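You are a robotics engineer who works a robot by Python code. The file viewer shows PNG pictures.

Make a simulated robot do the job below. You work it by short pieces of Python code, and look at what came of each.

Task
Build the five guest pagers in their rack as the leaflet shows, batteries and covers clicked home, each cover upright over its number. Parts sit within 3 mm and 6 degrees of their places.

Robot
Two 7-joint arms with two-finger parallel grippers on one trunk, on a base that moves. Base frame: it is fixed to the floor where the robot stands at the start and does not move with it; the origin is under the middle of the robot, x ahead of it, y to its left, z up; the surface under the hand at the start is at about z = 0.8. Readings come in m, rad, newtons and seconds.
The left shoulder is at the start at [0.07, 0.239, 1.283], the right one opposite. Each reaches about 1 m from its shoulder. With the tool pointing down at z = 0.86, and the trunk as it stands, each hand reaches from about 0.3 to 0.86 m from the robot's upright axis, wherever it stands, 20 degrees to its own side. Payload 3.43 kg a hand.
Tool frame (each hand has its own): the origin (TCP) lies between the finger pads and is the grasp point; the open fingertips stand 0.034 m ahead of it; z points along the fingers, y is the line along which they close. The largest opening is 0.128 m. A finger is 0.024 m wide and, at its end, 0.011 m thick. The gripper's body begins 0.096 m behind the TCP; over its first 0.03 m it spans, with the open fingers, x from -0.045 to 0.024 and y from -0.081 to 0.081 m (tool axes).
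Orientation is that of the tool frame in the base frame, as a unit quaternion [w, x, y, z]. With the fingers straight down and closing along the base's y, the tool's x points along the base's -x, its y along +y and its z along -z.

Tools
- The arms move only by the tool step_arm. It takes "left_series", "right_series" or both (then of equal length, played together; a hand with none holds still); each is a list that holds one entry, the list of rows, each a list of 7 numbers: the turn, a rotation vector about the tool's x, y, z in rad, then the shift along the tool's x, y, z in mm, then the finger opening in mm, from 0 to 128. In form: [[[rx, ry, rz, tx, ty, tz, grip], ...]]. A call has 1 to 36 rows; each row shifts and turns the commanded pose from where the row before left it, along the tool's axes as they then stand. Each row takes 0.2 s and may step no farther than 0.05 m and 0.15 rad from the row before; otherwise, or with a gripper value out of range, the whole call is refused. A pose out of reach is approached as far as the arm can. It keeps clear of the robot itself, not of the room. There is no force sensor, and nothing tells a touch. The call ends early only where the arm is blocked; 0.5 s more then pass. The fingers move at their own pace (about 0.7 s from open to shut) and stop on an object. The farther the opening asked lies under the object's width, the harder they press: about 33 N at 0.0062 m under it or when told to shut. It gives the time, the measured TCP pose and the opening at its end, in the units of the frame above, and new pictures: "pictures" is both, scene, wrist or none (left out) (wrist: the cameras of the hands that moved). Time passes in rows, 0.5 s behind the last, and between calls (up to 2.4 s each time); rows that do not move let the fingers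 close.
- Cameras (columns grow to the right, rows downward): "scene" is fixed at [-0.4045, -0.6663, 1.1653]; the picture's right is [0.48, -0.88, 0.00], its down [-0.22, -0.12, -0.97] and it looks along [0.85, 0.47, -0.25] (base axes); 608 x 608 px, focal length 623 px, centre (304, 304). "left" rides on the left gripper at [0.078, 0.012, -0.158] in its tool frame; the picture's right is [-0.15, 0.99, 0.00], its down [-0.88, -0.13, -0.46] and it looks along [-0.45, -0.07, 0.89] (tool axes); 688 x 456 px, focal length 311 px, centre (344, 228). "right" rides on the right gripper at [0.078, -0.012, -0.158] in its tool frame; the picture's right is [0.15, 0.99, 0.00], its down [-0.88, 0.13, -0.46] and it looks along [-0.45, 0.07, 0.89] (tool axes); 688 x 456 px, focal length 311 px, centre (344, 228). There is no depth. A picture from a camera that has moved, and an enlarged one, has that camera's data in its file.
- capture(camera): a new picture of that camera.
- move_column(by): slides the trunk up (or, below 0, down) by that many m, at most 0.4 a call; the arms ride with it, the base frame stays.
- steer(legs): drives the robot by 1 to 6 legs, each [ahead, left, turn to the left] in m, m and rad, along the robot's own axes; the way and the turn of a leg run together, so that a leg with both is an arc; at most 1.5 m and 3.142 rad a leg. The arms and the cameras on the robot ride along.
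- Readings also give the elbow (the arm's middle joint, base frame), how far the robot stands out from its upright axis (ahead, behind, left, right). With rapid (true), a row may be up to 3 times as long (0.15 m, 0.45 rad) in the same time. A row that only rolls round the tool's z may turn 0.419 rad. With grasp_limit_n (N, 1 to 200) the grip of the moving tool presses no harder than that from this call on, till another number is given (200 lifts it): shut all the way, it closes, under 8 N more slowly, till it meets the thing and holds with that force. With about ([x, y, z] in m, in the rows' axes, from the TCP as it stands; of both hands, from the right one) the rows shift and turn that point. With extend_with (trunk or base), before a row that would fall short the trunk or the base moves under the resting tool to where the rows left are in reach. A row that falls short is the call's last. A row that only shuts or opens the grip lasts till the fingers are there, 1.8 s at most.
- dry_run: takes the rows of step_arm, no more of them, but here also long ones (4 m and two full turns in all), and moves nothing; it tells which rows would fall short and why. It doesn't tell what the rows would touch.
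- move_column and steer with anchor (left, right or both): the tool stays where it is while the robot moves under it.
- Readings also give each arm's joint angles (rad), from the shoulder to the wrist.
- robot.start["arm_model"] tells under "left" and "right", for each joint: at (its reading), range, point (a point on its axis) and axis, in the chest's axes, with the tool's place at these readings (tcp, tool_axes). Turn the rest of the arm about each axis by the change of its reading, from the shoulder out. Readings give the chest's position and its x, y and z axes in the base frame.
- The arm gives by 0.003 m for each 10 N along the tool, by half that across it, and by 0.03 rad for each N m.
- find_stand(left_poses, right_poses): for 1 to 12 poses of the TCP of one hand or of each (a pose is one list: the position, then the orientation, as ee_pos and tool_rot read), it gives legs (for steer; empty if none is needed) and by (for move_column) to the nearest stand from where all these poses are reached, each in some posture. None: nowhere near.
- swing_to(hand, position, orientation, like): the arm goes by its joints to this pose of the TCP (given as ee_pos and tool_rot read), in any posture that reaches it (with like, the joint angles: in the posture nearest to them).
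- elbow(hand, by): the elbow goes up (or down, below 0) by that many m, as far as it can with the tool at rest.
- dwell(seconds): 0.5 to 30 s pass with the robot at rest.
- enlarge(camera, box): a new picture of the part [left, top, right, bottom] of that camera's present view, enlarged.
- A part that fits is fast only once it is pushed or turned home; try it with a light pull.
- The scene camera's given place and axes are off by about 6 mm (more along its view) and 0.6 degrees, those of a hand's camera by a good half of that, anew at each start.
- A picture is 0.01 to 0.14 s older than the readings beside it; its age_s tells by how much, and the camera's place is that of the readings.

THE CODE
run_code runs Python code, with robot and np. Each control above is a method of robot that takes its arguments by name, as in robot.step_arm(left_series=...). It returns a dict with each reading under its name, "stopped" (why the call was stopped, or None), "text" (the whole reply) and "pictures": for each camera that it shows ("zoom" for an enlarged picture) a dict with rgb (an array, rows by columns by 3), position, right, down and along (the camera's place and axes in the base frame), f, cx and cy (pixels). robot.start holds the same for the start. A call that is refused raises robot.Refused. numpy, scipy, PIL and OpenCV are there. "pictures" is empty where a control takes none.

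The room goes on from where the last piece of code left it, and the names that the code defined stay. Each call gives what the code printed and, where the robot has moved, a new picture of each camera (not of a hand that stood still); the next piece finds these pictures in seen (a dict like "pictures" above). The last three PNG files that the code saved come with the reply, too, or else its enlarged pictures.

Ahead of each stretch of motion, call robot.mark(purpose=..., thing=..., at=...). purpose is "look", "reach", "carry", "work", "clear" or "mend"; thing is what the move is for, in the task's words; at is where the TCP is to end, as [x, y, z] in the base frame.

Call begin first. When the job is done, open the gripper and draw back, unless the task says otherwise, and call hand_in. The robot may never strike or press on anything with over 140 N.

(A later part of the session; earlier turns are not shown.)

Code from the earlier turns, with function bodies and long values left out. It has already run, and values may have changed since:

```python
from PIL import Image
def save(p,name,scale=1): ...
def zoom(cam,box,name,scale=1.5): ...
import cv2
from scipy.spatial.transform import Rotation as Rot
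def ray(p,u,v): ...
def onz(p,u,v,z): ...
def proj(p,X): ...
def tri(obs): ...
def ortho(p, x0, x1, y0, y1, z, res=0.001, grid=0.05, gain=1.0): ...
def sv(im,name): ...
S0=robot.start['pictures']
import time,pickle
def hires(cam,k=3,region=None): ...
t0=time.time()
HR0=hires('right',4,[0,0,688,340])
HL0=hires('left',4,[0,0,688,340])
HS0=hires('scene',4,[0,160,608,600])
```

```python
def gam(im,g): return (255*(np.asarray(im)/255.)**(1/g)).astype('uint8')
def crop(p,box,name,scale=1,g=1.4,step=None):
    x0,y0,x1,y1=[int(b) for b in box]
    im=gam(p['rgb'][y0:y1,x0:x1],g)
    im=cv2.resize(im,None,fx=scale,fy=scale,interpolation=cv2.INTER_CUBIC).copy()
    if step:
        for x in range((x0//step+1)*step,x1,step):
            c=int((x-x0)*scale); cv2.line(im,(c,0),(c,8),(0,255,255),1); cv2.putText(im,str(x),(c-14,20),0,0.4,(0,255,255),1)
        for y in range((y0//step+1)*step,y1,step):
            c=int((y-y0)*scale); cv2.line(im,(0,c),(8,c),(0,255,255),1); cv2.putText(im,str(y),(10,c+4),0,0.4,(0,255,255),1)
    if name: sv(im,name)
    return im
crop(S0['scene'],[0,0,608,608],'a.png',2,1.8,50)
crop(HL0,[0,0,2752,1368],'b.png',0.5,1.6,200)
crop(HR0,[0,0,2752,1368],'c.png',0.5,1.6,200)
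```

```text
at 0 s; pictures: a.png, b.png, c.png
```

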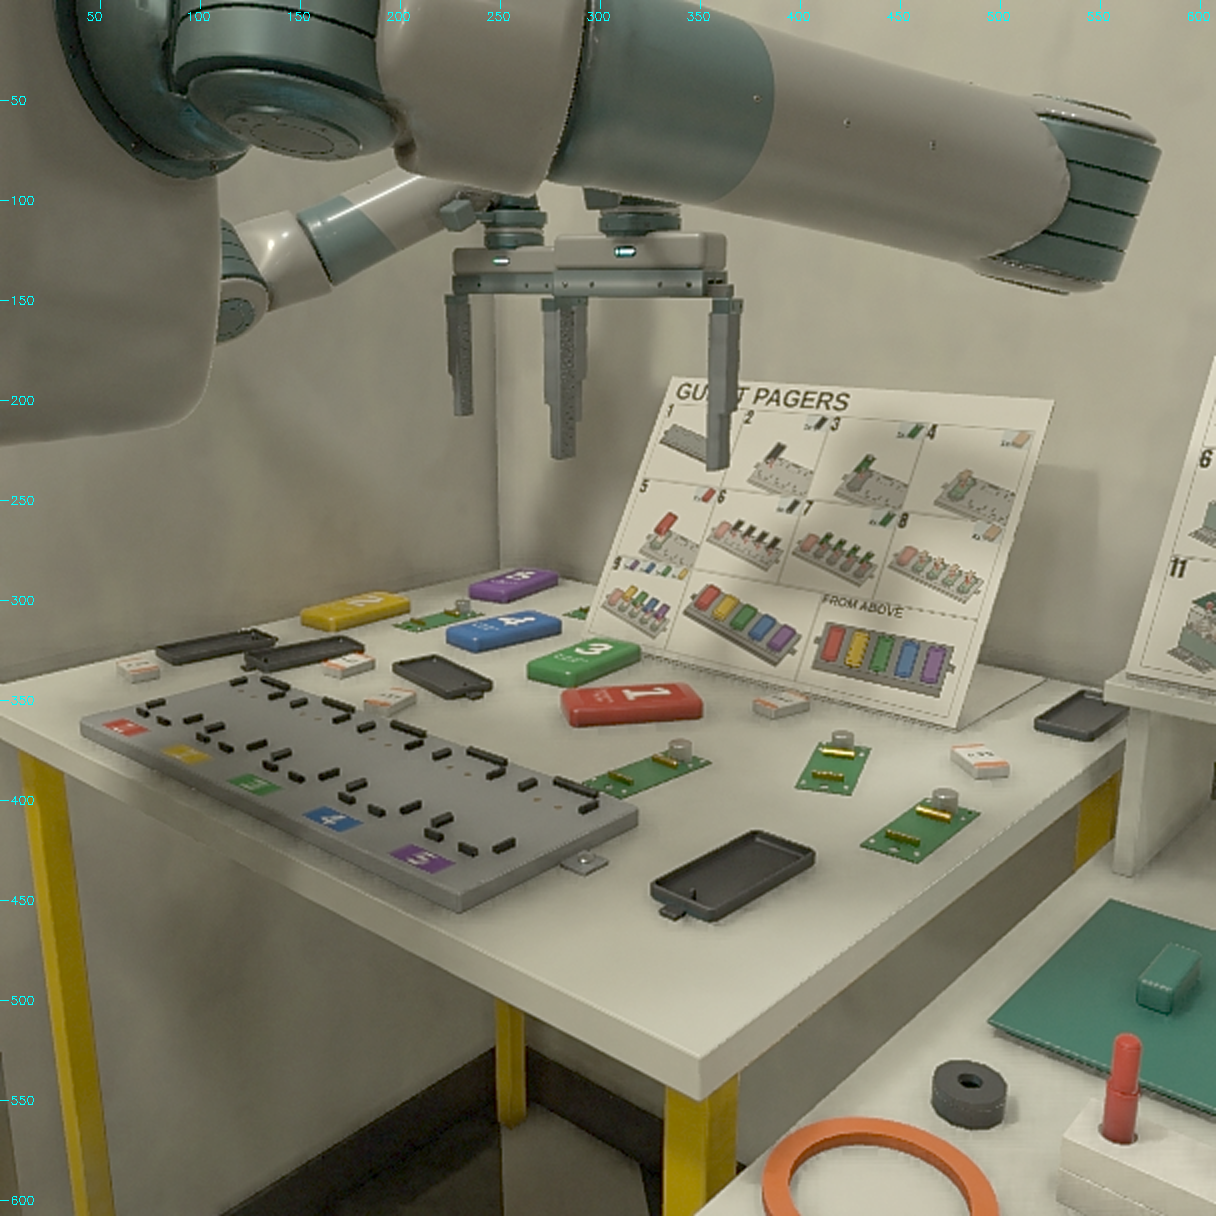

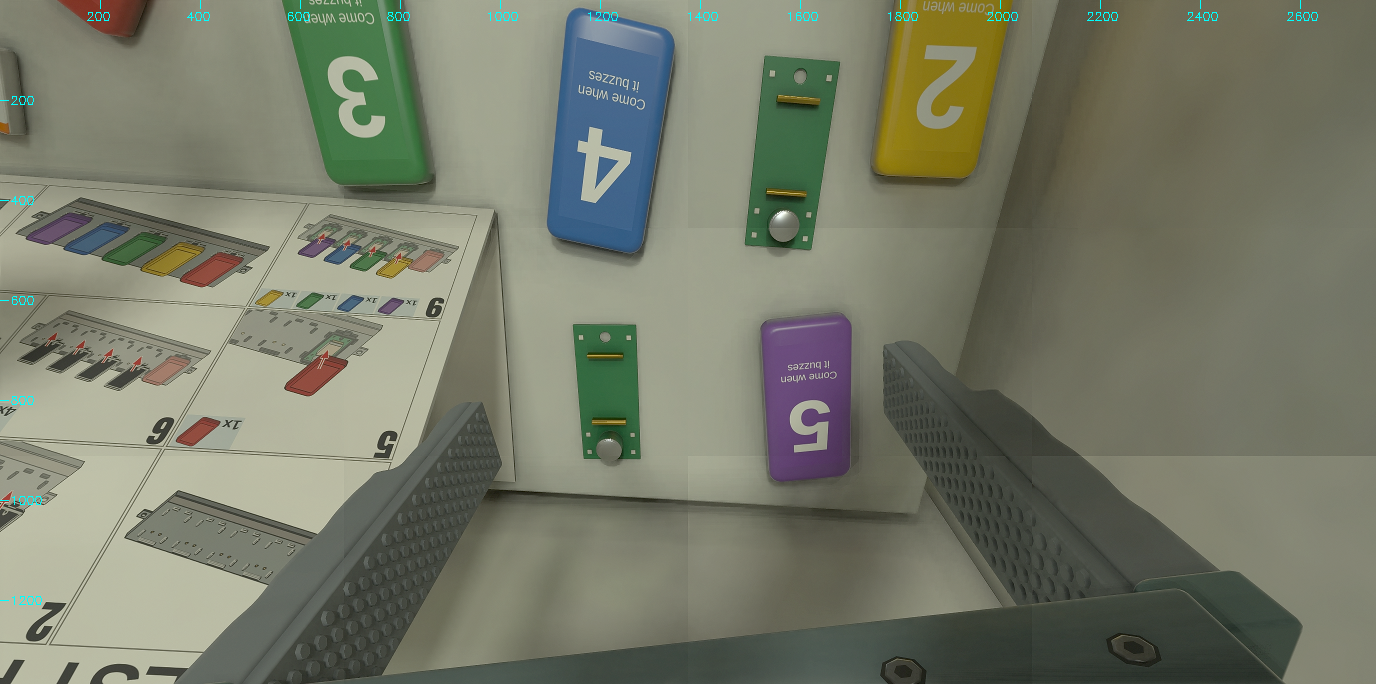

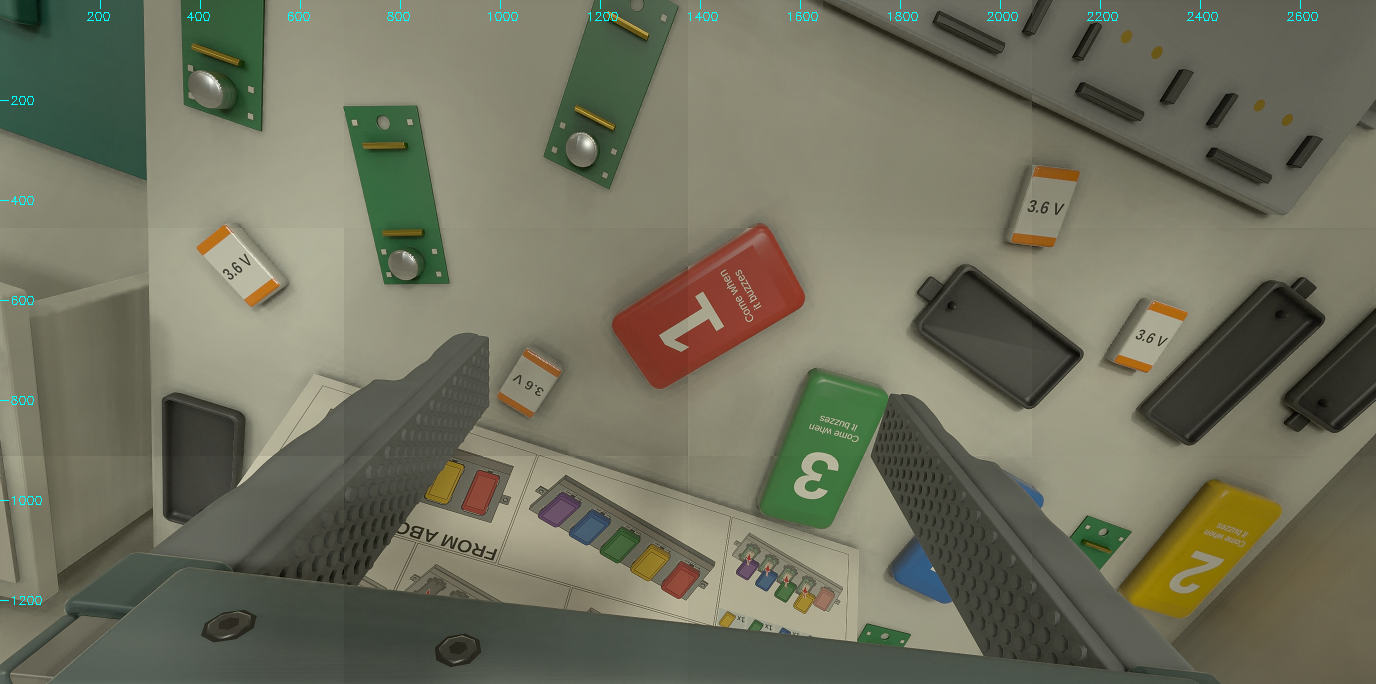

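```python
crop(HS0,[100,1200,1400,1900],'a.png',1.2,1.5,100)
crop(HS0,[1100,1250,2400,1900],'b.png',1.2,1.5,100)
crop(HS0,[500,1100,1400,1450],'c.png',1.7,1.5,50)
for nm,uv,z in [('wall corner at floor',(252,560),0.0),('wall corner skirting top',(250,522),0.08),('table far-left',(240,284),.8),('table near right',(351,528),.8),('table near left',(0,350),.8),('leaflet BL',(293,305),.8),('leaflet BR',(479,364),.8)]:
    print(nm,onz(S0['scene'],*uv,z))
o,d=ray(S0['scene'],249,250); print([o+d*t for t in (1.6,1.65,1.7)])
print(onz(HL0,1836,1030,.8),onz(HL0,2100,0,.8),onz(HL0,1000,982,.8))
```

```text
wall corner at floor [0.8767 0.2132 0.    ]
wall corner skirting top [0.9298 0.2534 0.08  ]
table far-left [0.9194 0.2592 0.8   ]
table near right [ 0.0841 -0.4485  0.8   ]
table near left [0.2645 0.3318 0.8   ]
leaflet BL [0.7981 0.0278 0.8   ]
leaflet BR [ 0.6101 -0.4441  0.8   ]
[array([0.9025, 0.2167, 0.8969]), array([0.9433, 0.2443, 0.8885]), array([0.9842, 0.2719, 0.8801])]
[0.9422 0.2218 0.8   ] [0.6176 0.2864 0.8   ] [ 0.8729 -0.0966  0.8   ]
at 0 s; pictures: a.png, b.png, c.png
```

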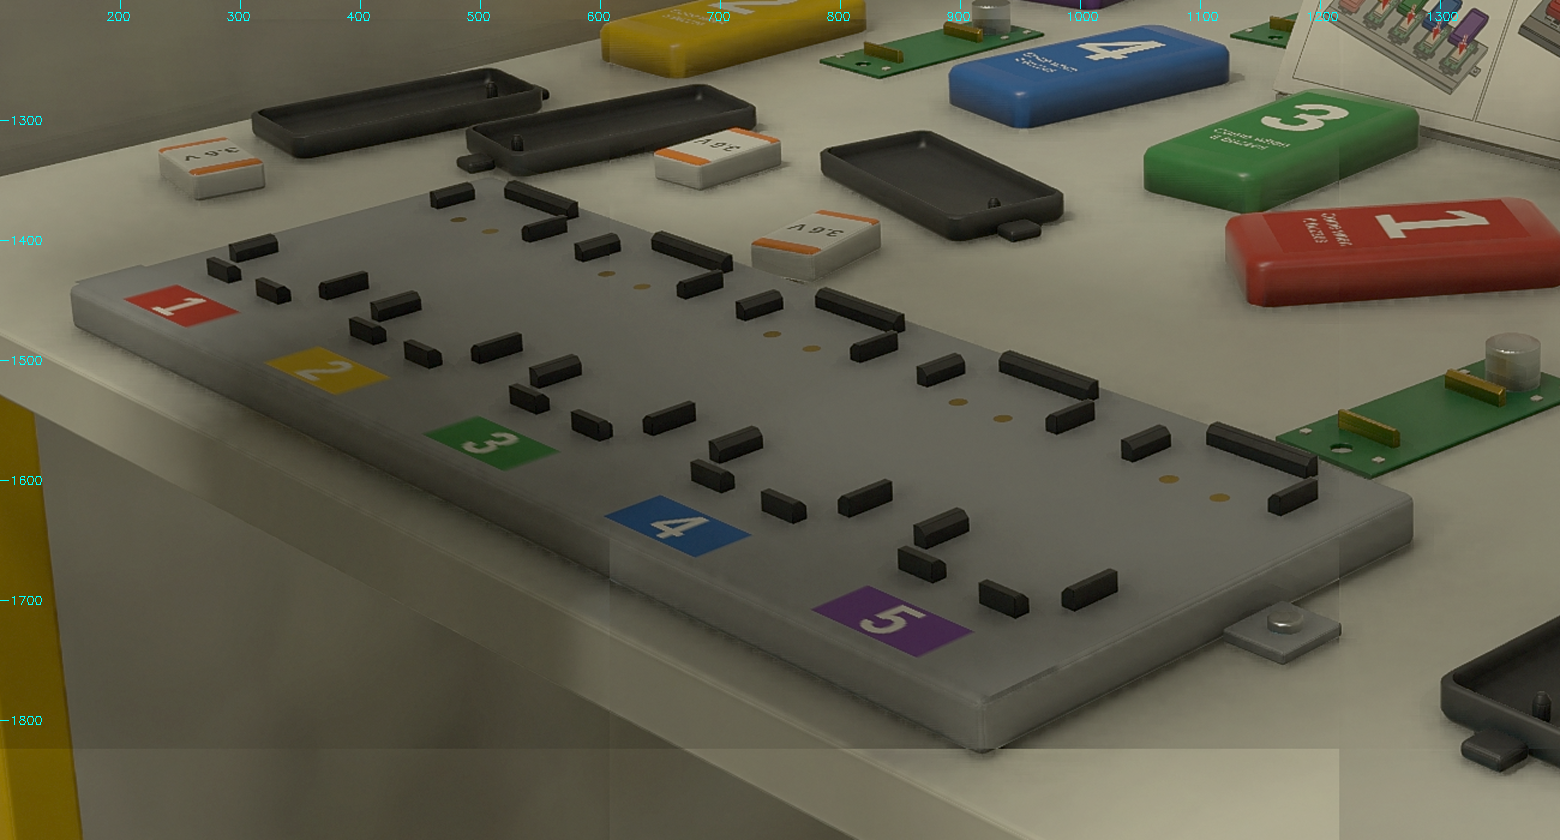

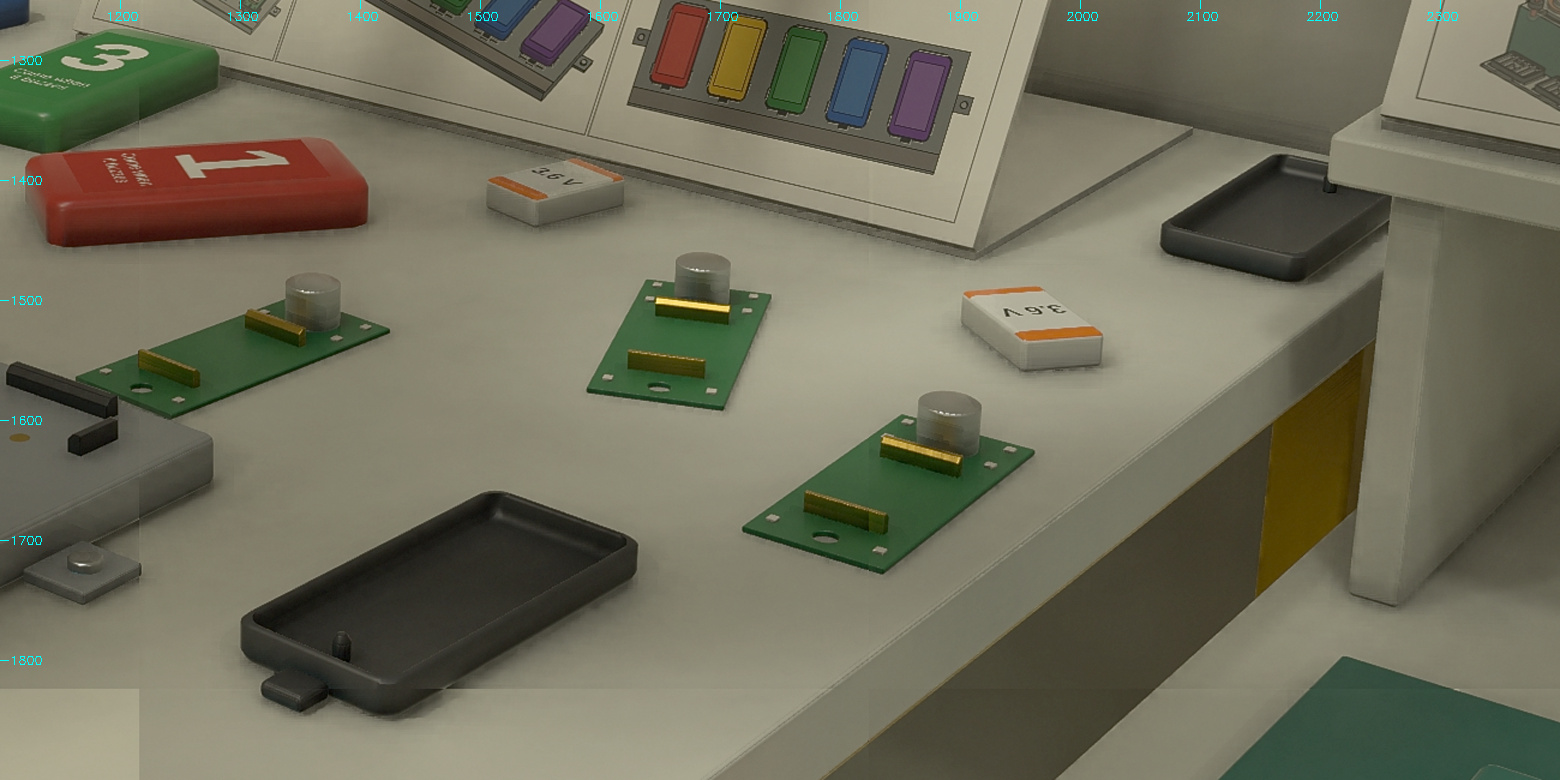

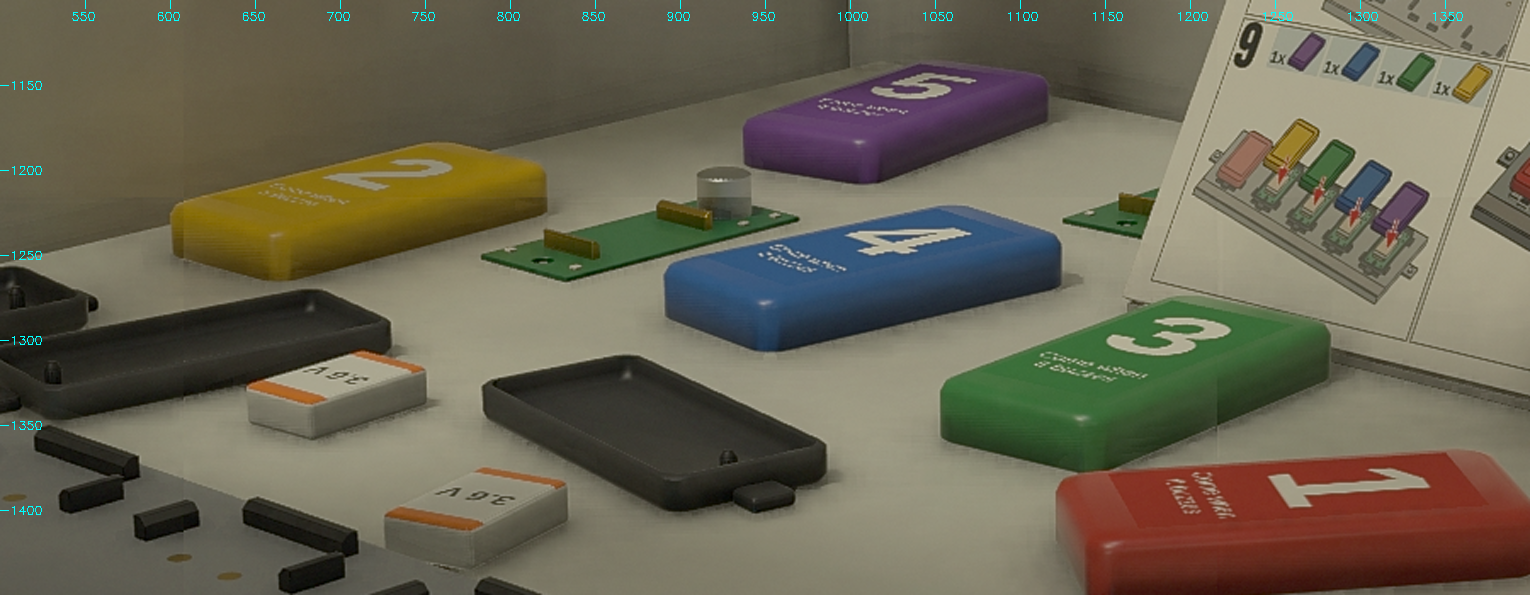

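```python
from scipy.optimize import least_squares
def blob(p,u,v,kind='white',r=10):
    for it in range(2):
        x0,y0=int(u-r),int(v-r); x0=max(x0,0); y0=max(y0,0)
        w=p['rgb'][y0:y0+2*r+1,x0:x0+2*r+1].astype(float)
        s=w[...,0] if kind=='white' else w[...,0]-w[...,2]
        s=cv2.GaussianBlur(s,(0,0),0.7)
        lo=np.percentile(s,30); 
        cy,cx=int(v-y0),int(u-x0)
        sub=s[max(cy-3,0):cy+4,max(cx-3,0):cx+4]; hi=sub.max()
        iy,ix=np.unravel_index(sub.argmax(),sub.shape); iy+=max(cy-3,0); ix+=max(cx-3,0)
        m=(s>(lo+hi)/2).astype('uint8'); n,lab=cv2.connectedComponents(m)
        ys,xs=np.nonzero(lab==lab[iy,ix])
        u,v=x0+xs.mean()+.5,y0+ys.mean()+.5
    return u,v
A=lambda x,y:(100+x/1.2,1200+y/1.2); B=lambda x,y:(1100+x/1.2,1250+y/1.2); C=lambda x,y:(500+x/1.7,1100+y/1.7); D=lambda x,y:(2*x,2*y)
picks={'S':{'d1l':A(458,219),'d1r':A(490,231),'d2l':A(606,274),'d2r':A(642,287),'d3l':A(772,334),'d3r':A(811,349),'d4l':A(958,402),'d4r':A(1002,418),'d5l':A(1169,479),'d5r':A(1219,497),
 'cNL':B(105,371),'cNR':B(178,399),'cMR':B(336,338),'cFR':B(365,326),'eNL':B(772,518),'eNR':B(880,550),'eFL':B(908,422),'eFR':B(1010,449),'eMR':B(990,464),
 'DNL':B(607,377),'DNR':B(711,391),'DFL':B(657,284),'DFR':B(753,296),'DMR':B(748,310),'bNL':C(509,249),'bNR':C(574,267),'bMR':C(743,223),'bFR':C(776,215),'aNL':C(1090,218)},
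 'R':{'d1l':D(1287,119),'d1r':D(1259,105),'d2l':D(1157,52),'d2r':D(1126,37),'cFL':D(605,175),'cFR':D(554,150),'cML':D(613,152),'cMR':D(562,125),
 'DNL':D(409,121),'DNR':D(354,122),'DFL':D(438,274),'DFR':D(388,274),'DML':D(434,251),'DMR':D(383,252),'eFL':D(250,116),'eML':D(251,89),'bNL':D(1121,531),'bNR':D(1087,522),'aNL':D(901,637),'aNR':D(868,635)},
 'L':{'bNL':D(828,78),'bNR':D(772,73),'bFL':D(805,238),'bFR':D(754,234),'bML':D(808,214),'bMR':D(756,210),'aNL':D(629,337),'aNR':D(581,337),'aML':D(633,435),'aMR':D(588,435),'aFL':D(633,452),'aFR':D(590,452)}}
PIC={'S':HS0,'R':HR0,'L':HL0}
OBS=[]
for c in picks:
    for n,(u,v) in picks[c].items():
        k='gold' if n[0]=='d' else 'white'
        u2,v2=blob(PIC[c],u,v,k,18 if k=='gold' else (12 if c!='S' else 8))
        if np.hypot(u2-u,v2-v)>3: print('big',c,n,u2-u,v2-v); u2,v2=u,v
        OBS.append((c,n,u2,v2))
def adj(p,x):
    R=np.array([p['right'],p['down'],p['along']]).T
    U,_,Vt=np.linalg.svd(R); R=U@Vt
    q=dict(p); q['position']=np.array(p['position'])+R@x[:3]; R2=R@Rot.from_rotvec(x[3:6]).as_matrix()
    q['right'],q['down'],q['along']=R2.T; return q
names=sorted({o[1] for o in OBS})
X0={}
for c,n,u,v in OBS: X0[n]=onz(PIC[c],u,v,0.816 if n[0]=='d' else 0.8016)[:2]
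def res(x):
    cams={c:adj(PIC[c],x[6*i:6*i+6]) for i,c in enumerate('SRL')}
    zp,zd=x[18:20]; P={n:np.r_[x[20+2*i:22+2*i],zd if n[0]=='d' else zp] for i,n in enumerate(names)}
    r=[(proj(cams[c],P[n])-[u,v])/0.6 for c,n,u,v in OBS]
    sig=np.r_[.004,.004,.007,[.006]*3,[.002]*3,[.004]*3,[.002]*3,[.004]*3]
    return np.r_[np.concatenate(r),x[:18]/sig]
x0=np.r_[np.zeros(18),.8016,.816,np.concatenate([X0[n] for n in names])]
s=least_squares(res,x0,x_scale=1e-3); x=s.x
print(x[:18].reshape(3,6),x[18:20],np.abs(s.fun).max(),s.cost)
cov=np.linalg.inv(s.jac.T@s.jac); print(np.sqrt(np.diag(cov))[:20])
P0={n:x[20+2*i:22+2*i] for i,n in enumerate(names)}; print(P0)
CAL={'scene':x[:6].copy(),'right':x[6:12].copy(),'left':x[12:18].copy()}
```

```text
big S bNL -0.5039977155911401 -3.621073672187322
big S bFR 1.6218030690537262 -7.9760230179028895
big S aNL -2.3056840713813926 -8.853271645736868
big R DNL 1.9107142857143344 2.482142857142861
big R bNL 3.85588235294108 -12.955882352941217
big R bNR 1.3172757475081198 -11.257475083056534
big R aNL 2.6891891891891646 9.256756756756658
big R aNR 1.3918918918918735 -2.9594594594593673
[[-0.0066  0.0038 -0.004   0.0024  0.0083 -0.0014]
 [-0.0005  0.0018  0.0017 -0.0054  0.0011  0.0054]
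 [-0.0011 -0.0002 -0.0018  0.0015  0.0029 -0.0137]] [0.8042 0.8164] 7.68332917887013 119.36631167778597
[0.0025 0.0021 0.0054 0.0009 0.0021 0.0012 0.0016 0.0016 0.0014 0.0021 0.0017 0.002  0.0018 0.0017 0.0014 0.0036 0.0035 0.0028 0.0024 0.0023]
{'DFL': array([ 0.5063, -0.3645]), 'DFR': array([ 0.5113, -0.3963]), 'DML': array([ 0.4925, -0.3667]), 'DMR': array([ 0.4974, -0.3985]), 'DNL': array([ 0.4207, -0.3781]), 'DNR': array([ 0.4261, -0.4095]), 'aFL': array([0.8528, 0.0118]), 'aFR': array([ 0.8483, -0.0203]), 'aML': array([0.8388, 0.0136]), 'aMR': array([ 0.8342, -0.0183]), 'aNL': array([0.7662, 0.0233]), 'aNR': array([ 0.7634, -0.0081]), 'bFL': array([0.7188, 0.145 ]), 'bFR': array([0.7124, 0.1132]), 'bML': array([0.705 , 0.1479]), 'bMR': array([0.6985, 0.1162]), 'bNL': array([0.6334, 0.1625]), 'bNR': array([0.6273, 0.131 ]), 'cFL': array([ 0.4333, -0.2635]), 'cFR': array([ 0.4238, -0.2942]), 'cML': array([ 0.4198, -0.2594]), 'cMR': array([ 0.4103, -0.2901]), 'cNL': array([ 0.3498, -0.2387]), 'cNR': array([ 0.3406, -0.2693]), 'd1l': array([0.3495, 0.1161]), 'd1r': array([0.3452, 0.0964]), 'd2l': array([0.3299, 0.0277]), 'd2r': array([0.3256, 0.008 ]), 'd3l': array([ 0.311 , -0.0602]), 'd3r': array([ 0.3067, -0.0798]), 'd4l': array([ 0.2918, -0.1483]), 'd4r': array([ 0.2874, -0.1679]), 'd5l': array([ 0.2726, -0.2364]), 'd5r': array([ 0.2682, -0.256 ]), 'eFL': array([ 0.4314, -0.4685]), 'eFR': array([ 0.4262, -0.5003]), 'eML': array([ 0.4174, -0.4658]), 'eMR': array([ 0.4122, -0.4979]), 'eNL': array([ 0.3466, -0.453 ]), 'eNR': array([ 0.3409, -0.4845])}
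at 0 s; pictures: none, as the robot has not moved
```

```python
def mont(items,name,r=30,sc=4,cols=6):
    tiles=[]
    for p,u,v,lab in items:
        M=np.array([[sc,0,-sc*(u-r)+.5*sc-.5],[0,sc,-sc*(v-r)+.5*sc-.5]],float)
        t=gam(cv2.warpAffine(p['rgb'],M,(2*r*sc,2*r*sc),flags=cv2.INTER_CUBIC),1.4).copy()
        cv2.drawMarker(t,(r*sc,r*sc),(255,0,255),0,14,1); cv2.putText(t,lab,(3,14),0,0.5,(0,255,255),1); tiles.append(t)
    while len(tiles)%cols: tiles.append(np.zeros_like(tiles[0]))
    sv(np.vstack([np.hstack(tiles[i:i+cols]) for i in range(0,len(tiles),cols)]),name)
mont([(PIC[c],u,v,c+n) for c,n,u,v in OBS],'a.png',r=22,sc=3,cols=11)
```

```text
at 0 s; pictures: a.png
```

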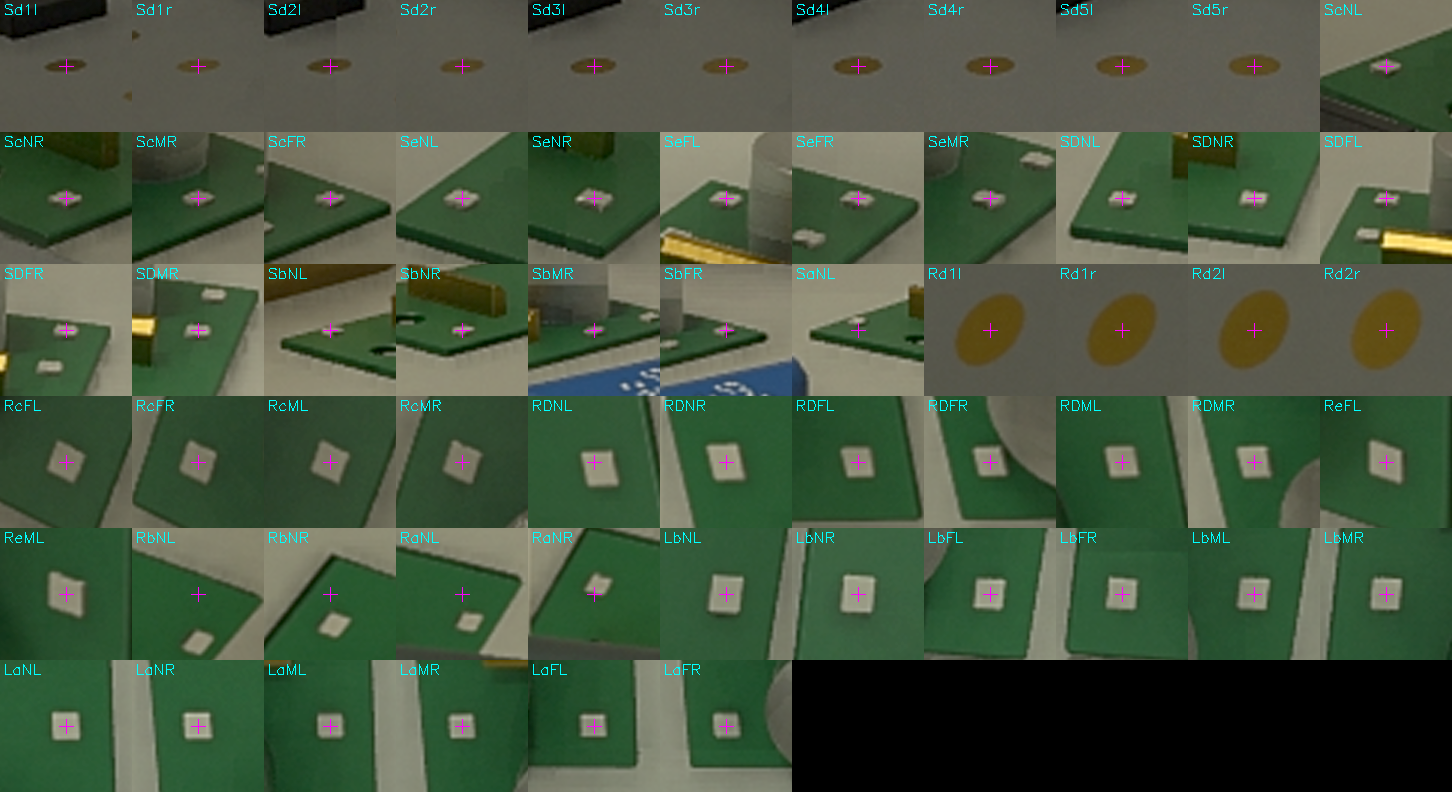

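```python
fix={('R','DNL'):(2,2.5),('R','bNL'):(0,16),('R','bNR'):(1.3,10.3),('R','aNL'):(2.5,9.3),('R','aNR'):(1.4,-3),('S','aNL'):(-0.5,-3)}
OBS=[(c,n,u+fix.get((c,n),(0,0))[0],v+fix.get((c,n),(0,0))[1]) for c,n,u,v in OBS]
s=least_squares(res,x0,x_scale=1e-3); x=s.x
print(x[:18].reshape(3,6),x[18:20],np.abs(s.fun).max(),s.cost)
P0={n:x[20+2*i:22+2*i] for i,n in enumerate(names)}; print(P0)
CAL={'scene':x[:6].copy(),'right':x[6:12].copy(),'left':x[12:18].copy()}
def q2R(q): return Rot.from_quat([q[1],q[2],q[3],q[0]]).as_matrix()
def R2q(R):
    q=Rot.from_matrix(R).as_quat(); return [q[3],q[0],q[1],q[2]]
st=robot.start
print(st['right_ee_pos'],st['right_tool_rot'])
it=[]
for h,H in (('right',HR0),('left',HL0)):
    R=q2R(st[h+'_tool_rot']);p=np.array(st[h+'_ee_pos'])
    Rc=np.array([H['right'],H['down'],H['along']]).T
    print(h,R.T@(H['position']-p),R.T@Rc)
    for sy in(-1,1):
        for sx in(1,-1):
            X=p+R@[sx*.012,sy*.064,.034]
            it.append((adj(H,CAL[h]),*proj(adj(H,CAL[h]),X),f'{h}{sx}{sy}'))
    for sy in(-1,1):
        X=p+R@[0,sy*.0695,.034]
        it.append((HS0,*proj(adj(HS0,CAL['scene']),X),f'S{h}{sy}'))
mont(it,'a.png',r=60,sc=2,cols=6)
```

```text
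[[-0.0013  0.0018 -0.0011  0.0024  0.0034  0.0003]
 [-0.0005  0.0014  0.0001 -0.0049  0.003  -0.0001]
 [-0.     -0.001  -0.0003  0.0019  0.0001  0.0002]] [0.8067 0.8204] 1.2350530867504832 3.187224809028172
{'DFL': array([ 0.5057, -0.3641]), 'DFR': array([ 0.5108, -0.3957]), 'DML': array([ 0.4919, -0.3663]), 'DMR': array([ 0.4969, -0.3979]), 'DNL': array([ 0.4209, -0.3776]), 'DNR': array([ 0.4259, -0.4093]), 'aFL': array([0.85  , 0.0125]), 'aFR': array([ 0.845 , -0.0192]), 'aML': array([0.8361, 0.0145]), 'aMR': array([ 0.8311, -0.017 ]), 'aNL': array([0.7652, 0.0253]), 'aNR': array([ 0.7604, -0.0062]), 'bFL': array([0.7193, 0.1462]), 'bFR': array([0.7124, 0.1148]), 'bML': array([0.7057, 0.1492]), 'bMR': array([0.6987, 0.1179]), 'bNL': array([0.6352, 0.1647]), 'bNR': array([0.6283, 0.1334]), 'cFL': array([ 0.4322, -0.2637]), 'cFR': array([ 0.423 , -0.2944]), 'cML': array([ 0.4188, -0.2597]), 'cMR': array([ 0.4096, -0.2904]), 'cNL': array([ 0.3504, -0.2389]), 'cNR': array([ 0.3412, -0.2696]), 'd1l': array([0.3468, 0.1127]), 'd1r': array([0.3426, 0.0932]), 'd2l': array([0.3279, 0.0249]), 'd2r': array([0.3236, 0.0054]), 'd3l': array([ 0.3088, -0.063 ]), 'd3r': array([ 0.3046, -0.0826]), 'd4l': array([ 0.2897, -0.1509]), 'd4r': array([ 0.2854, -0.1705]), 'd5l': array([ 0.2706, -0.2388]), 'd5r': array([ 0.2663, -0.2583]), 'eFL': array([ 0.4315, -0.4681]), 'eFR': array([ 0.4258, -0.4996]), 'eML': array([ 0.4176, -0.4656]), 'eMR': array([ 0.412 , -0.4974]), 'eNL': array([ 0.347 , -0.4529]), 'eNR': array([ 0.3412, -0.4843])}
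[0.4802, -0.2063, 1.0555] [-0.002, -0.001, 1.0, 0.0]
right [ 0.0786 -0.0119 -0.159 ] [[ 0.1441 -0.8797 -0.4531]
 [ 0.9896  0.1285  0.0652]
 [ 0.0009 -0.4577  0.8891]]
left [ 0.0766  0.0109 -0.159 ] [[-0.1462 -0.8804 -0.4512]
 [ 0.9893 -0.1299 -0.067 ]
 [ 0.0004 -0.456   0.89  ]]
at 0 s; pictures: a.png
```

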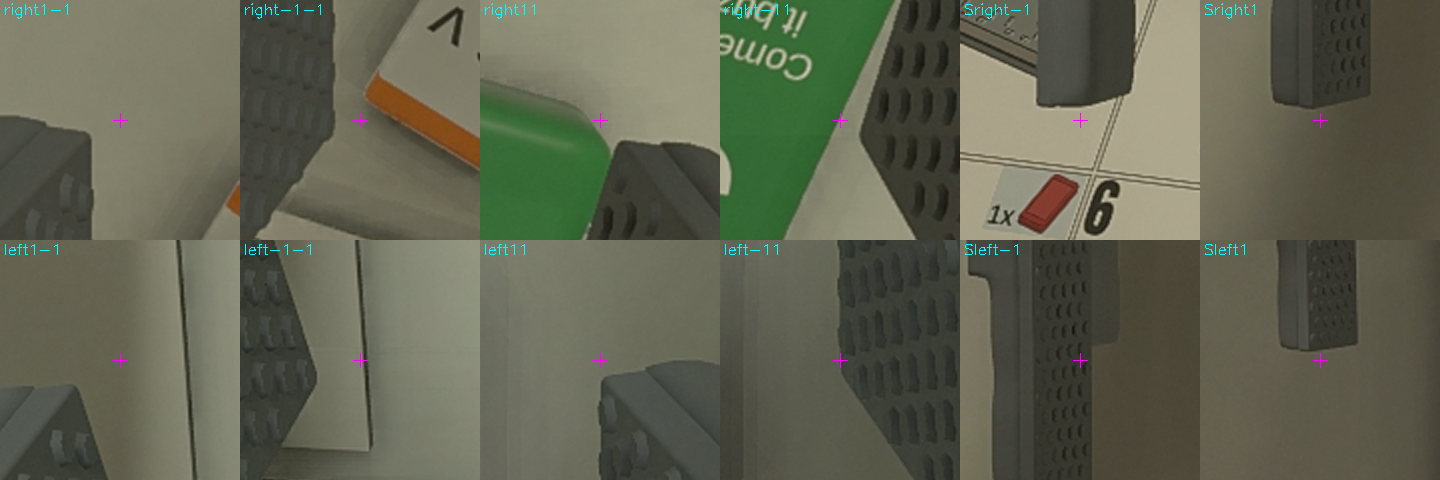

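```python
AM=robot.start['arm_model']
def fk(h,q,chest=None,CA=None):
    m=AM[h]; R=np.eye(3); t=np.zeros(3); pts=[];axs=[]
    for i in range(7):
        p=R@np.array(m['point'][i])+t; a=R@np.array(m['axis'][i]); a/=np.linalg.norm(a); pts.append(p); axs.append(a)
        Ri=Rot.from_rotvec(a*(q[i]-m['at'][i])).as_matrix()
        R=Ri@R; t=Ri@(t-p)+p
    tcp=R@np.array(m['tcp'])+t; Rt=R@np.array(m['tool_axes']).T
    pts=np.array(pts); axs=np.array(axs)
    if chest is not None:
        tcp=CA@tcp+chest; Rt=CA@Rt; pts=pts@CA.T+chest; axs=axs@CA.T
    return tcp,Rt,pts,axs
def Rdown(yaw_deg):
    return Rot.from_euler('z',yaw_deg,degrees=True).as_matrix()@np.diag([-1.,1,-1])
def rows_between(p0,R0,p1,R1,g,n=1):
    rows=[];rv=Rot.from_matrix(R0.T@R1).as_rotvec(); R=R0
    for i in range(n):
        rows.append([*map(float,rv/n),*map(float,R.T@(p1-p0)/n*1000),g]); R=R@Rot.from_rotvec(rv/n).as_matrix()
    return rows
def dry(h,p,yaw,st=robot.start):
    rows=rows_between(np.array(st[h+'_ee_pos']),q2R(st[h+'_tool_rot']),np.array(p),Rdown(yaw),100,1)
    r=robot.dry_run(**{h+'_series':[rows]}); return r
r=dry('right',[0.238,-0.243,0.86],-12); print(r)
for h,p,y in [('right',[0.315,0.109,.86],-12),('right',[0.238,-0.243,0.86],168),('right',[0.67,-0.545,.84],-12),('right',[0.64,0.227,.84],-10),('right',[0.46,0.26,.84],-20),('left',[0.315,0.109,.86],-12),('left',[0.833,0.14,.84],-2),('left',[0.845,-0.003,.84],-9)]:
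    print(h,p,y,dry(h,p,y)['text'])
```

```text
{'stopped': None, 'text': 'right hand would fall short: row 1 (row 1: joint 4 at its end (1 is at the shoulder); short by 0.172 m and 0.105 rad; the last pose is in reach with the trunk moved by 0.1 m; with extend_with the robot looks for a place from which the rows are in reach)', 'right hand would fall short': 'row 1 (row 1: joint 4 at its end (1 is at the shoulder); short by 0.172 m and 0.105 rad; the last pose is in reach with the trunk moved by 0.1 m; with extend_with the robot looks for a place from which the rows are in reach)', 'pictures': {}}
right [0.315, 0.109, 0.86] -12 every row is in reach
right [0.238, -0.243, 0.86] 168 right hand would fall short: row 1 (row 1: joint 4 at its end (1 is at the shoulder); short by 0.172 m and 1.606 rad; the last pose is in reach with the trunk moved by 0.1 m; with extend_with the robot looks for a place from which the rows are in reach)
right [0.67, -0.545, 0.84] -12 every row is in reach
right [0.64, 0.227, 0.84] -10 right hand would fall short: row 1 (row 1: joint 2 at its end (1 is at the shoulder); short by 0.011 m and 0.0 rad; no clear posture reaches the last pose from here; it does with the base 0.071 m ahead and 0.071 to the left; it does with the tool turned by [0.157, -0.209, 0.0] rad about the base axes; with extend_with the robot looks for a place from which the rows are in reach)
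right [0.46, 0.26, 0.84] -20 right hand would fall short: row 1 (row 1: the arm would meet the other arm; short by 0.067 m and 0.052 rad; the last pose is in reach with the trunk moved by 0.05 m; with extend_with the robot looks for a place from which the rows are in reach)
left [0.315, 0.109, 0.86] -12 every row is in reach
left [0.833, 0.14, 0.84] -2 left hand would fall short: row 1 (row 1: the arm is stretched; short by 0.048 m and 0.0 rad; the last pose is in reach with the trunk moved by -0.15 m; with extend_with the robot looks for a place from which the rows are in reach)
left [0.845, -0.003, 0.84] -9 left hand would fall short: row 1 (row 1: the arm is stretched; short by 0.1 m and 0.07 rad; no clear posture reaches the last pose from here; it does with the base 0.2 m ahead and 0.0 to the left; with extend_with the robot looks for a place from which the rows are in reach)
at 0 s; pictures: scene
```

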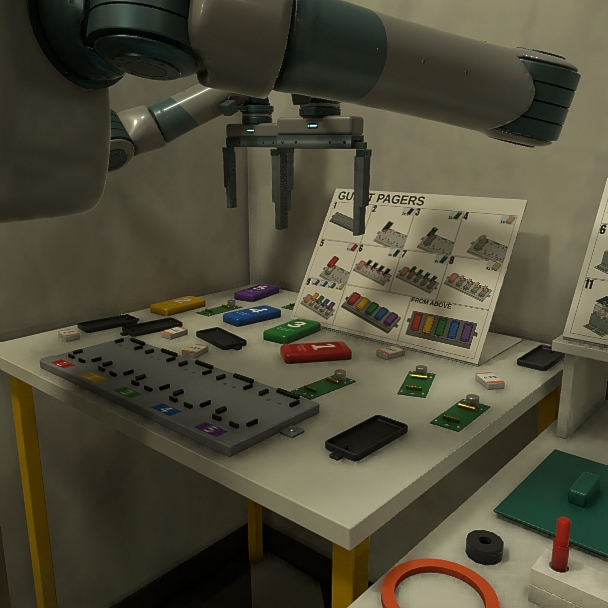

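```python
def ik(h,p,R,q0,chest,CA,iters=60,elb=None):
    q=np.array(q0,float); lo,hi=np.array(AM[h]['range']).T; lo=lo+0.03; hi=hi-0.03
    for it in range(iters):
        t,Rt,pts,axs=fk(h,q,chest,CA)
        e=np.r_[p-t,0.3*Rot.from_matrix(R@Rt.T).as_rotvec()]
        if np.linalg.norm(e)<2e-4: break
        J=np.vstack([np.cross(axs,t-pts).T,0.3*axs.T])
        free=np.ones(7,bool)
        for k in range(3):
            Jf=J*free
            dq=Jf.T@np.linalg.solve(Jf@Jf.T+1e-4*np.eye(6),e)
            bad=((q<=lo+1e-6)&(dq<0))|((q>=hi-1e-6)&(dq>0))
            if not bad.any(): break
            free&=~bad
        m=np.abs(dq).max()
        if m>0.35: dq*=0.35/m
        q=np.clip(q+dq,lo,hi)
    return q,np.linalg.norm(e),pts
def stand(x,y,th,dz):
    CA=Rot.from_euler('z',th,degrees=True).as_matrix()
    return np.array([x,y,1.2813+dz])+CA@[0.008,0,0],CA
E1=np.array([np.cos(np.radians(-12.2)),np.sin(np.radians(-12.2)),0]);E2=np.array([-E1[1],E1[0],0])
rng=np.random.default_rng(0)
def sols(h,p,yaw,stn,n=10):
    out=[]
    lo,hi=np.array(AM[h]['range']).T
    for i in range(n):
        q0=np.clip(np.array(AM[h]['at'])+rng.normal(0,0.7 if i else 0,7),lo,hi)
        q,e,pts=ik(h,np.array(p),Rdown(yaw),q0,*stand(*stn))
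        if e<1e-3: out.append((q,pts[3]))
    return out
slot=lambda i,d=0: np.array([0.3447,0.103,0])-E2*0.09*(i-1)+E1*(d-0.032)
Z=np.array([0,0,1.])
TG={'right':{'s1':(slot(1)+Z*.86,-12),'s3':(slot(3)+Z*.86,-12),'s4':(slot(4)+Z*.86,-12),'s5':(slot(5)+Z*.86,-12),'s5hi':(slot(5)+Z*.92,-12),'s4r':(slot(4)+Z*.86,168),'Ta':([.47,.26,.84],-20),'Tb':([.485,.17,.84],-20),'Td':([.27,-.385,.84],-12),'Te':([.66,-.545,.84],-12),'batL':([.365,.27,.84],-20),'c2':([.64,.227,.845],-10),'Bb':([.707,.132,.845],-12),'c4':([.648,.035,.845],-20)},
    'left':{'Ba':([.843,-.003,.845],-9),'Bb':([.707,.132,.845],-12),'c5':([.833,.14,.845],-2),'c2':([.64,.227,.845],-10),'s2':(slot(2)+Z*.86,-12),'s3':(slot(3)+Z*.86,-12),'s5':(slot(5)+Z*.86,-12)}}
t0=time.time()
for stn in [(0,0,0,0.15),(0,0,0,0.08),(0,0,-12,0.12),(0.03,0,-12,-0.05)]:
    print(stn)
    for h in TG:
        print(' ',h,{k:len(sols(h,*v,stn,4)) for k,v in TG[h].items()})
print(time.time()-t0)
```

```text
(0, 0, 0, 0.15)
  right {'s1': 4, 's3': 4, 's4': 4, 's5': 4, 's5hi': 4, 's4r': 0, 'Ta': 0, 'Tb': 4, 'Td': 3, 'Te': 0, 'batL': 4, 'c2': 0, 'Bb': 0, 'c4': 4}
  left {'Ba': 0, 'Bb': 4, 'c5': 0, 'c2': 4, 's2': 4, 's3': 4, 's5': 4}
(0, 0, 0, 0.08)
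  right {'s1': 4, 's3': 4, 's4': 4, 's5': 0, 's5hi': 0, 's4r': 2, 'Ta': 4, 'Tb': 4, 'Td': 4, 'Te': 4, 'batL': 4, 'c2': 0, 'Bb': 0, 'c4': 4}
  left {'Ba': 0, 'Bb': 4, 'c5': 0, 'c2': 3, 's2': 4, 's3': 4, 's5': 4}
(0, 0, -12, 0.12)
  right {'s1': 4, 's3': 4, 's4': 4, 's5': 3, 's5hi': 4, 's4r': 3, 'Ta': 0, 'Tb': 4, 'Td': 4, 'Te': 0, 'batL': 0, 'c2': 0, 'Bb': 0, 'c4': 4}
  left {'Ba': 0, 'Bb': 4, 'c5': 0, 'c2': 4, 's2': 4, 's3': 4, 's5': 4}
(0.03, 0, -12, -0.05)
  right {'s1': 4, 's3': 0, 's4': 0, 's5': 0, 's5hi': 0, 's4r': 0, 'Ta': 0, 'Tb': 4, 'Td': 0, 'Te': 4, 'batL': 0, 'c2': 0, 'Bb': 0, 'c4': 4}
  left {'Ba': 2, 'Bb': 3, 'c5': 4, 'c2': 3, 's2': 0, 's3': 3, 's5': 4}
7.111212491989136
at 0 s; pictures: none, as the robot has not moved
```

```python
TG['right']['s5r']=(slot(5)+Z*.86,168); TG['right']['s2r']=(slot(2)+Z*.86,168); TG['right']['s3r']=(slot(3)+Z*.86,168)
TG['right']['s5b']=(slot(5,.04)+Z*.855,-12)
for stn in [(0,0,0,0.10),(0,0,0,0.12),(-0.04,0,0,0.08),(0,0,-15,0.05),(0,0,-15,0.1),(0,0,-15,0.0)]:
    print(stn)
    for h in TG:
        print(' ',h,{k:len(sols(h,*v,stn,4)) for k,v in TG[h].items()})
for k in ['s1','s3','s5','s5r','s4r','s2r','Ta','Te','batL']:
    print(k)
    for q,e in sols('right',*TG['right'][k],(0,0,0,.11),6): print('  ',q,e)
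```

```text
(0, 0, 0, 0.1)
  right {'s1': 4, 's3': 4, 's4': 4, 's5': 4, 's5hi': 0, 's4r': 1, 'Ta': 4, 'Tb': 4, 'Td': 4, 'Te': 2, 'batL': 4, 'c2': 0, 'Bb': 0, 'c4': 4, 's5r': 1, 's2r': 1, 's3r': 0, 's5b': 4}
  left {'Ba': 0, 'Bb': 4, 'c5': 0, 'c2': 4, 's2': 1, 's3': 4, 's5': 4}
(0, 0, 0, 0.12)
  right {'s1': 4, 's3': 3, 's4': 4, 's5': 4, 's5hi': 0, 's4r': 1, 'Ta': 4, 'Tb': 4, 'Td': 4, 'Te': 4, 'batL': 4, 'c2': 0, 'Bb': 0, 'c4': 4, 's5r': 0, 's2r': 1, 's3r': 2, 's5b': 4}
  left {'Ba': 0, 'Bb': 4, 'c5': 0, 'c2': 4, 's2': 3, 's3': 4, 's5': 3}
(-0.04, 0, 0, 0.08)
  right {'s1': 4, 's3': 4, 's4': 4, 's5': 4, 's5hi': 0, 's4r': 1, 'Ta': 0, 'Tb': 4, 'Td': 4, 'Te': 0, 'batL': 4, 'c2': 0, 'Bb': 0, 'c4': 4, 's5r': 2, 's2r': 0, 's3r': 2, 's5b': 4}
  left {'Ba': 0, 'Bb': 4, 'c5': 0, 'c2': 4, 's2': 4, 's3': 4, 's5': 3}
(0, 0, -15, 0.05)
  right {'s1': 4, 's3': 4, 's4': 4, 's5': 3, 's5hi': 0, 's4r': 2, 'Ta': 0, 'Tb': 0, 'Td': 4, 'Te': 0, 'batL': 0, 'c2': 0, 'Bb': 0, 'c4': 4, 's5r': 2, 's2r': 2, 's3r': 3, 's5b': 4}
  left {'Ba': 0, 'Bb': 4, 'c5': 4, 'c2': 4, 's2': 3, 's3': 4, 's5': 4}
(0, 0, -15, 0.1)
  right {'s1': 4, 's3': 4, 's4': 4, 's5': 4, 's5hi': 4, 's4r': 3, 'Ta': 0, 'Tb': 0, 'Td': 4, 'Te': 0, 'batL': 0, 'c2': 0, 'Bb': 0, 'c4': 0, 's5r': 1, 's2r': 2, 's3r': 4, 's5b': 4}
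  left {'Ba': 0, 'Bb': 3, 'c5': 4, 'c2': 4, 's2': 3, 's3': 4, 's5': 4}
(0, 0, -15, 0.0)
  right {'s1': 4, 's3': 4, 's4': 4, 's5': 0, 's5hi': 0, 's4r': 2, 'Ta': 0, 'Tb': 0, 'Td': 4, 'Te': 4, 'batL': 0, 'c2': 0, 'Bb': 0, 'c4': 4, 's5r': 0, 's2r': 2, 's3r': 3, 's5b': 4}
  left {'Ba': 0, 'Bb': 4, 'c5': 4, 'c2': 4, 's2': 0, 's3': 2, 's5': 3}
s1
   [ 0.8064  0.0365 -1.7035  1.8538 -2.3419  1.646  -1.0927] [ 0.3803 -0.2218  1.0933]
   [ 0.5634  0.0378 -1.4493  1.8538 -2.5494  1.8405 -1.3274] [ 0.3064 -0.2224  1.0324]
   [ 1.0764 -0.04   -1.987   1.8538 -2.1618  1.3739 -0.8733] [ 0.4425 -0.1915  1.1796]
   [ 0.8459  0.0304 -1.7448  1.8537 -2.3128  1.61   -1.0587] [ 0.3909 -0.2194  1.1048]
   [ 0.4113  0.0067 -1.2899  1.8537 -2.7108  1.9351 -1.5044] [ 0.2535 -0.2101  1.0037]
   [ 1.0893 -0.0458 -2.0006  1.8537 -2.1542  1.3592 -0.8634] [ 0.4448 -0.1892  1.1842]
s3
   [ 0.7041  0.4613 -1.6925  2.2475 -2.4881  1.6726 -1.1458] [ 0.3281 -0.4002  1.0875]
   [ 0.4715  0.459  -1.4277  2.2476 -2.5877  1.8183 -1.3594] [ 0.2588 -0.3994  1.0404]
   [ 0.9445  0.403  -1.9685  2.2476 -2.4175  1.4957 -0.932 ] [ 0.3946 -0.3788  1.1456]
   [ 0.7609  0.4534 -1.7574  2.2475 -2.4686  1.6336 -1.0957] [ 0.3443 -0.3973  1.1003]
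   [ 0.7428  0.4563 -1.7367  2.2475 -2.4746  1.6462 -1.1117] [ 0.3391 -0.3983  1.0962]
s5
   [ 0.5441  0.9682 -1.6194  2.4288 -2.6299  1.4596 -1.3914] [ 0.2113 -0.5729  1.1616]
   [ 0.9062  0.9075 -2.0692  2.4288 -2.645   1.3285 -1.1515] [ 0.2887 -0.5583  1.2045]
   [ 1.0506  0.8451 -2.2588  2.4288 -2.6651  1.2651 -1.0271] [ 0.3256 -0.5421  1.2249]
   [-0.3596  0.5    -0.378   2.4292 -2.8323  1.878  -2.285 ] [-0.0322 -0.4334  1.0239]
   [ 0.5983  0.9657 -1.6858  2.4288 -2.6301  1.4412 -1.3584] [ 0.2223 -0.5723  1.1677]
   [ 0.2851  0.9517 -1.3018  2.4288 -2.6375  1.548  -1.5502] [ 0.1587 -0.5691  1.1322]
s5r
   [ 0.8559  0.9229 -2.0051  2.4287 -2.6404  1.3485  1.9524] [ 0.277  -0.5621  1.1981]
   [ 0.5981  0.9657 -1.6854  2.4287 -2.63    1.4413  1.783 ] [ 0.2222 -0.5723  1.1676]
   [ 0.6135  0.9646 -1.7043  2.4287 -2.6301  1.436   1.7925] [ 0.2254 -0.572   1.1694]
s4r
   [ 0.9264  0.6399 -2.0244  2.3693 -2.5363  1.4436  2.1336] [ 0.3532 -0.4707  1.1653]
s2r
   [ 0.3171  0.1925 -1.222   2.0737 -2.7399  1.9748  1.5785] [ 0.2175 -0.2904  0.9913]
   [ 0.3204  0.1936 -1.2255  2.0737 -2.7367  1.9732  1.5826] [ 0.2186 -0.2909  0.9918]
   [ 1.2463  0.0353 -2.2327  2.0737 -2.2187  1.1938  2.4866] [ 0.473  -0.2278  1.2381]
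   [ 1.4996 -0.2309 -2.5267  2.0738 -2.2203  0.8291  2.8081] [ 0.4821 -0.1219  1.3379]
Ta
   [ 0.9047 -0.3603 -1.5873  0.9496 -2.2073  1.3998 -1.4211] [ 0.379  -0.0569  1.1523]
   [ 0.8649 -0.3615 -1.5169  0.9484 -2.2821  1.4362 -1.4513] [ 0.3706 -0.0564  1.1422]
   [ 0.949  -0.3626 -1.6657  0.9495 -2.1244  1.3564 -1.3913] [ 0.3875 -0.0561  1.1643]
   [ 0.8661 -0.3615 -1.519   0.9484 -2.2799  1.4351 -1.4504] [ 0.3708 -0.0565  1.1425]
Te
   [ 0.9653  0.7556 -1.2727  0.7675 -1.7808  1.1752 -2.9438] [ 0.3523 -0.5095  1.2119]
   [ 0.8775  0.7261 -1.01    0.7679 -1.967   1.2609 -2.972 ] [ 0.3446 -0.5022  1.1906]
   [ 0.8769  0.726  -1.0082  0.7682 -1.9684  1.2614 -2.972 ] [ 0.3445 -0.5021  1.1904]
   [ 1.1291  0.7645 -1.7274  0.7685 -1.4555  1.0249 -2.9352] [ 0.3702 -0.5116  1.2475]
   [ 1.1415  0.7626 -1.7618  0.7678 -1.4294  1.0137 -2.9374] [ 0.3719 -0.5111  1.25  ]
   [ 0.9507  0.7527 -1.2315  0.7686 -1.81    1.1887 -2.9464] [ 0.3508 -0.5088  1.2086]
batL
   [ 0.8259 -0.3406 -1.6763  1.2214 -2.2779  1.4895 -1.1625] [ 0.3599 -0.0648  1.1244]
   [ 0.9831 -0.3714 -1.8785  1.2214 -2.0647  1.3333 -1.0545] [ 0.3904 -0.0539  1.1701]
   [ 0.842  -0.3424 -1.6968  1.2213 -2.2558  1.4748 -1.1503] [ 0.3635 -0.0641  1.1287]
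   [ 0.983  -0.3714 -1.8783  1.2213 -2.0649  1.3334 -1.0546] [ 0.3904 -0.0539  1.1701]
   [ 0.9442 -0.361  -1.8281  1.2212 -2.117   1.3745 -1.0787] [ 0.3839 -0.0576  1.1582]
   [ 0.9827 -0.3714 -1.8779  1.2212 -2.0652  1.3338 -1.0548] [ 0.3903 -0.0539  1.17  ]
at 0 s; pictures: none, as the robot has not moved
```

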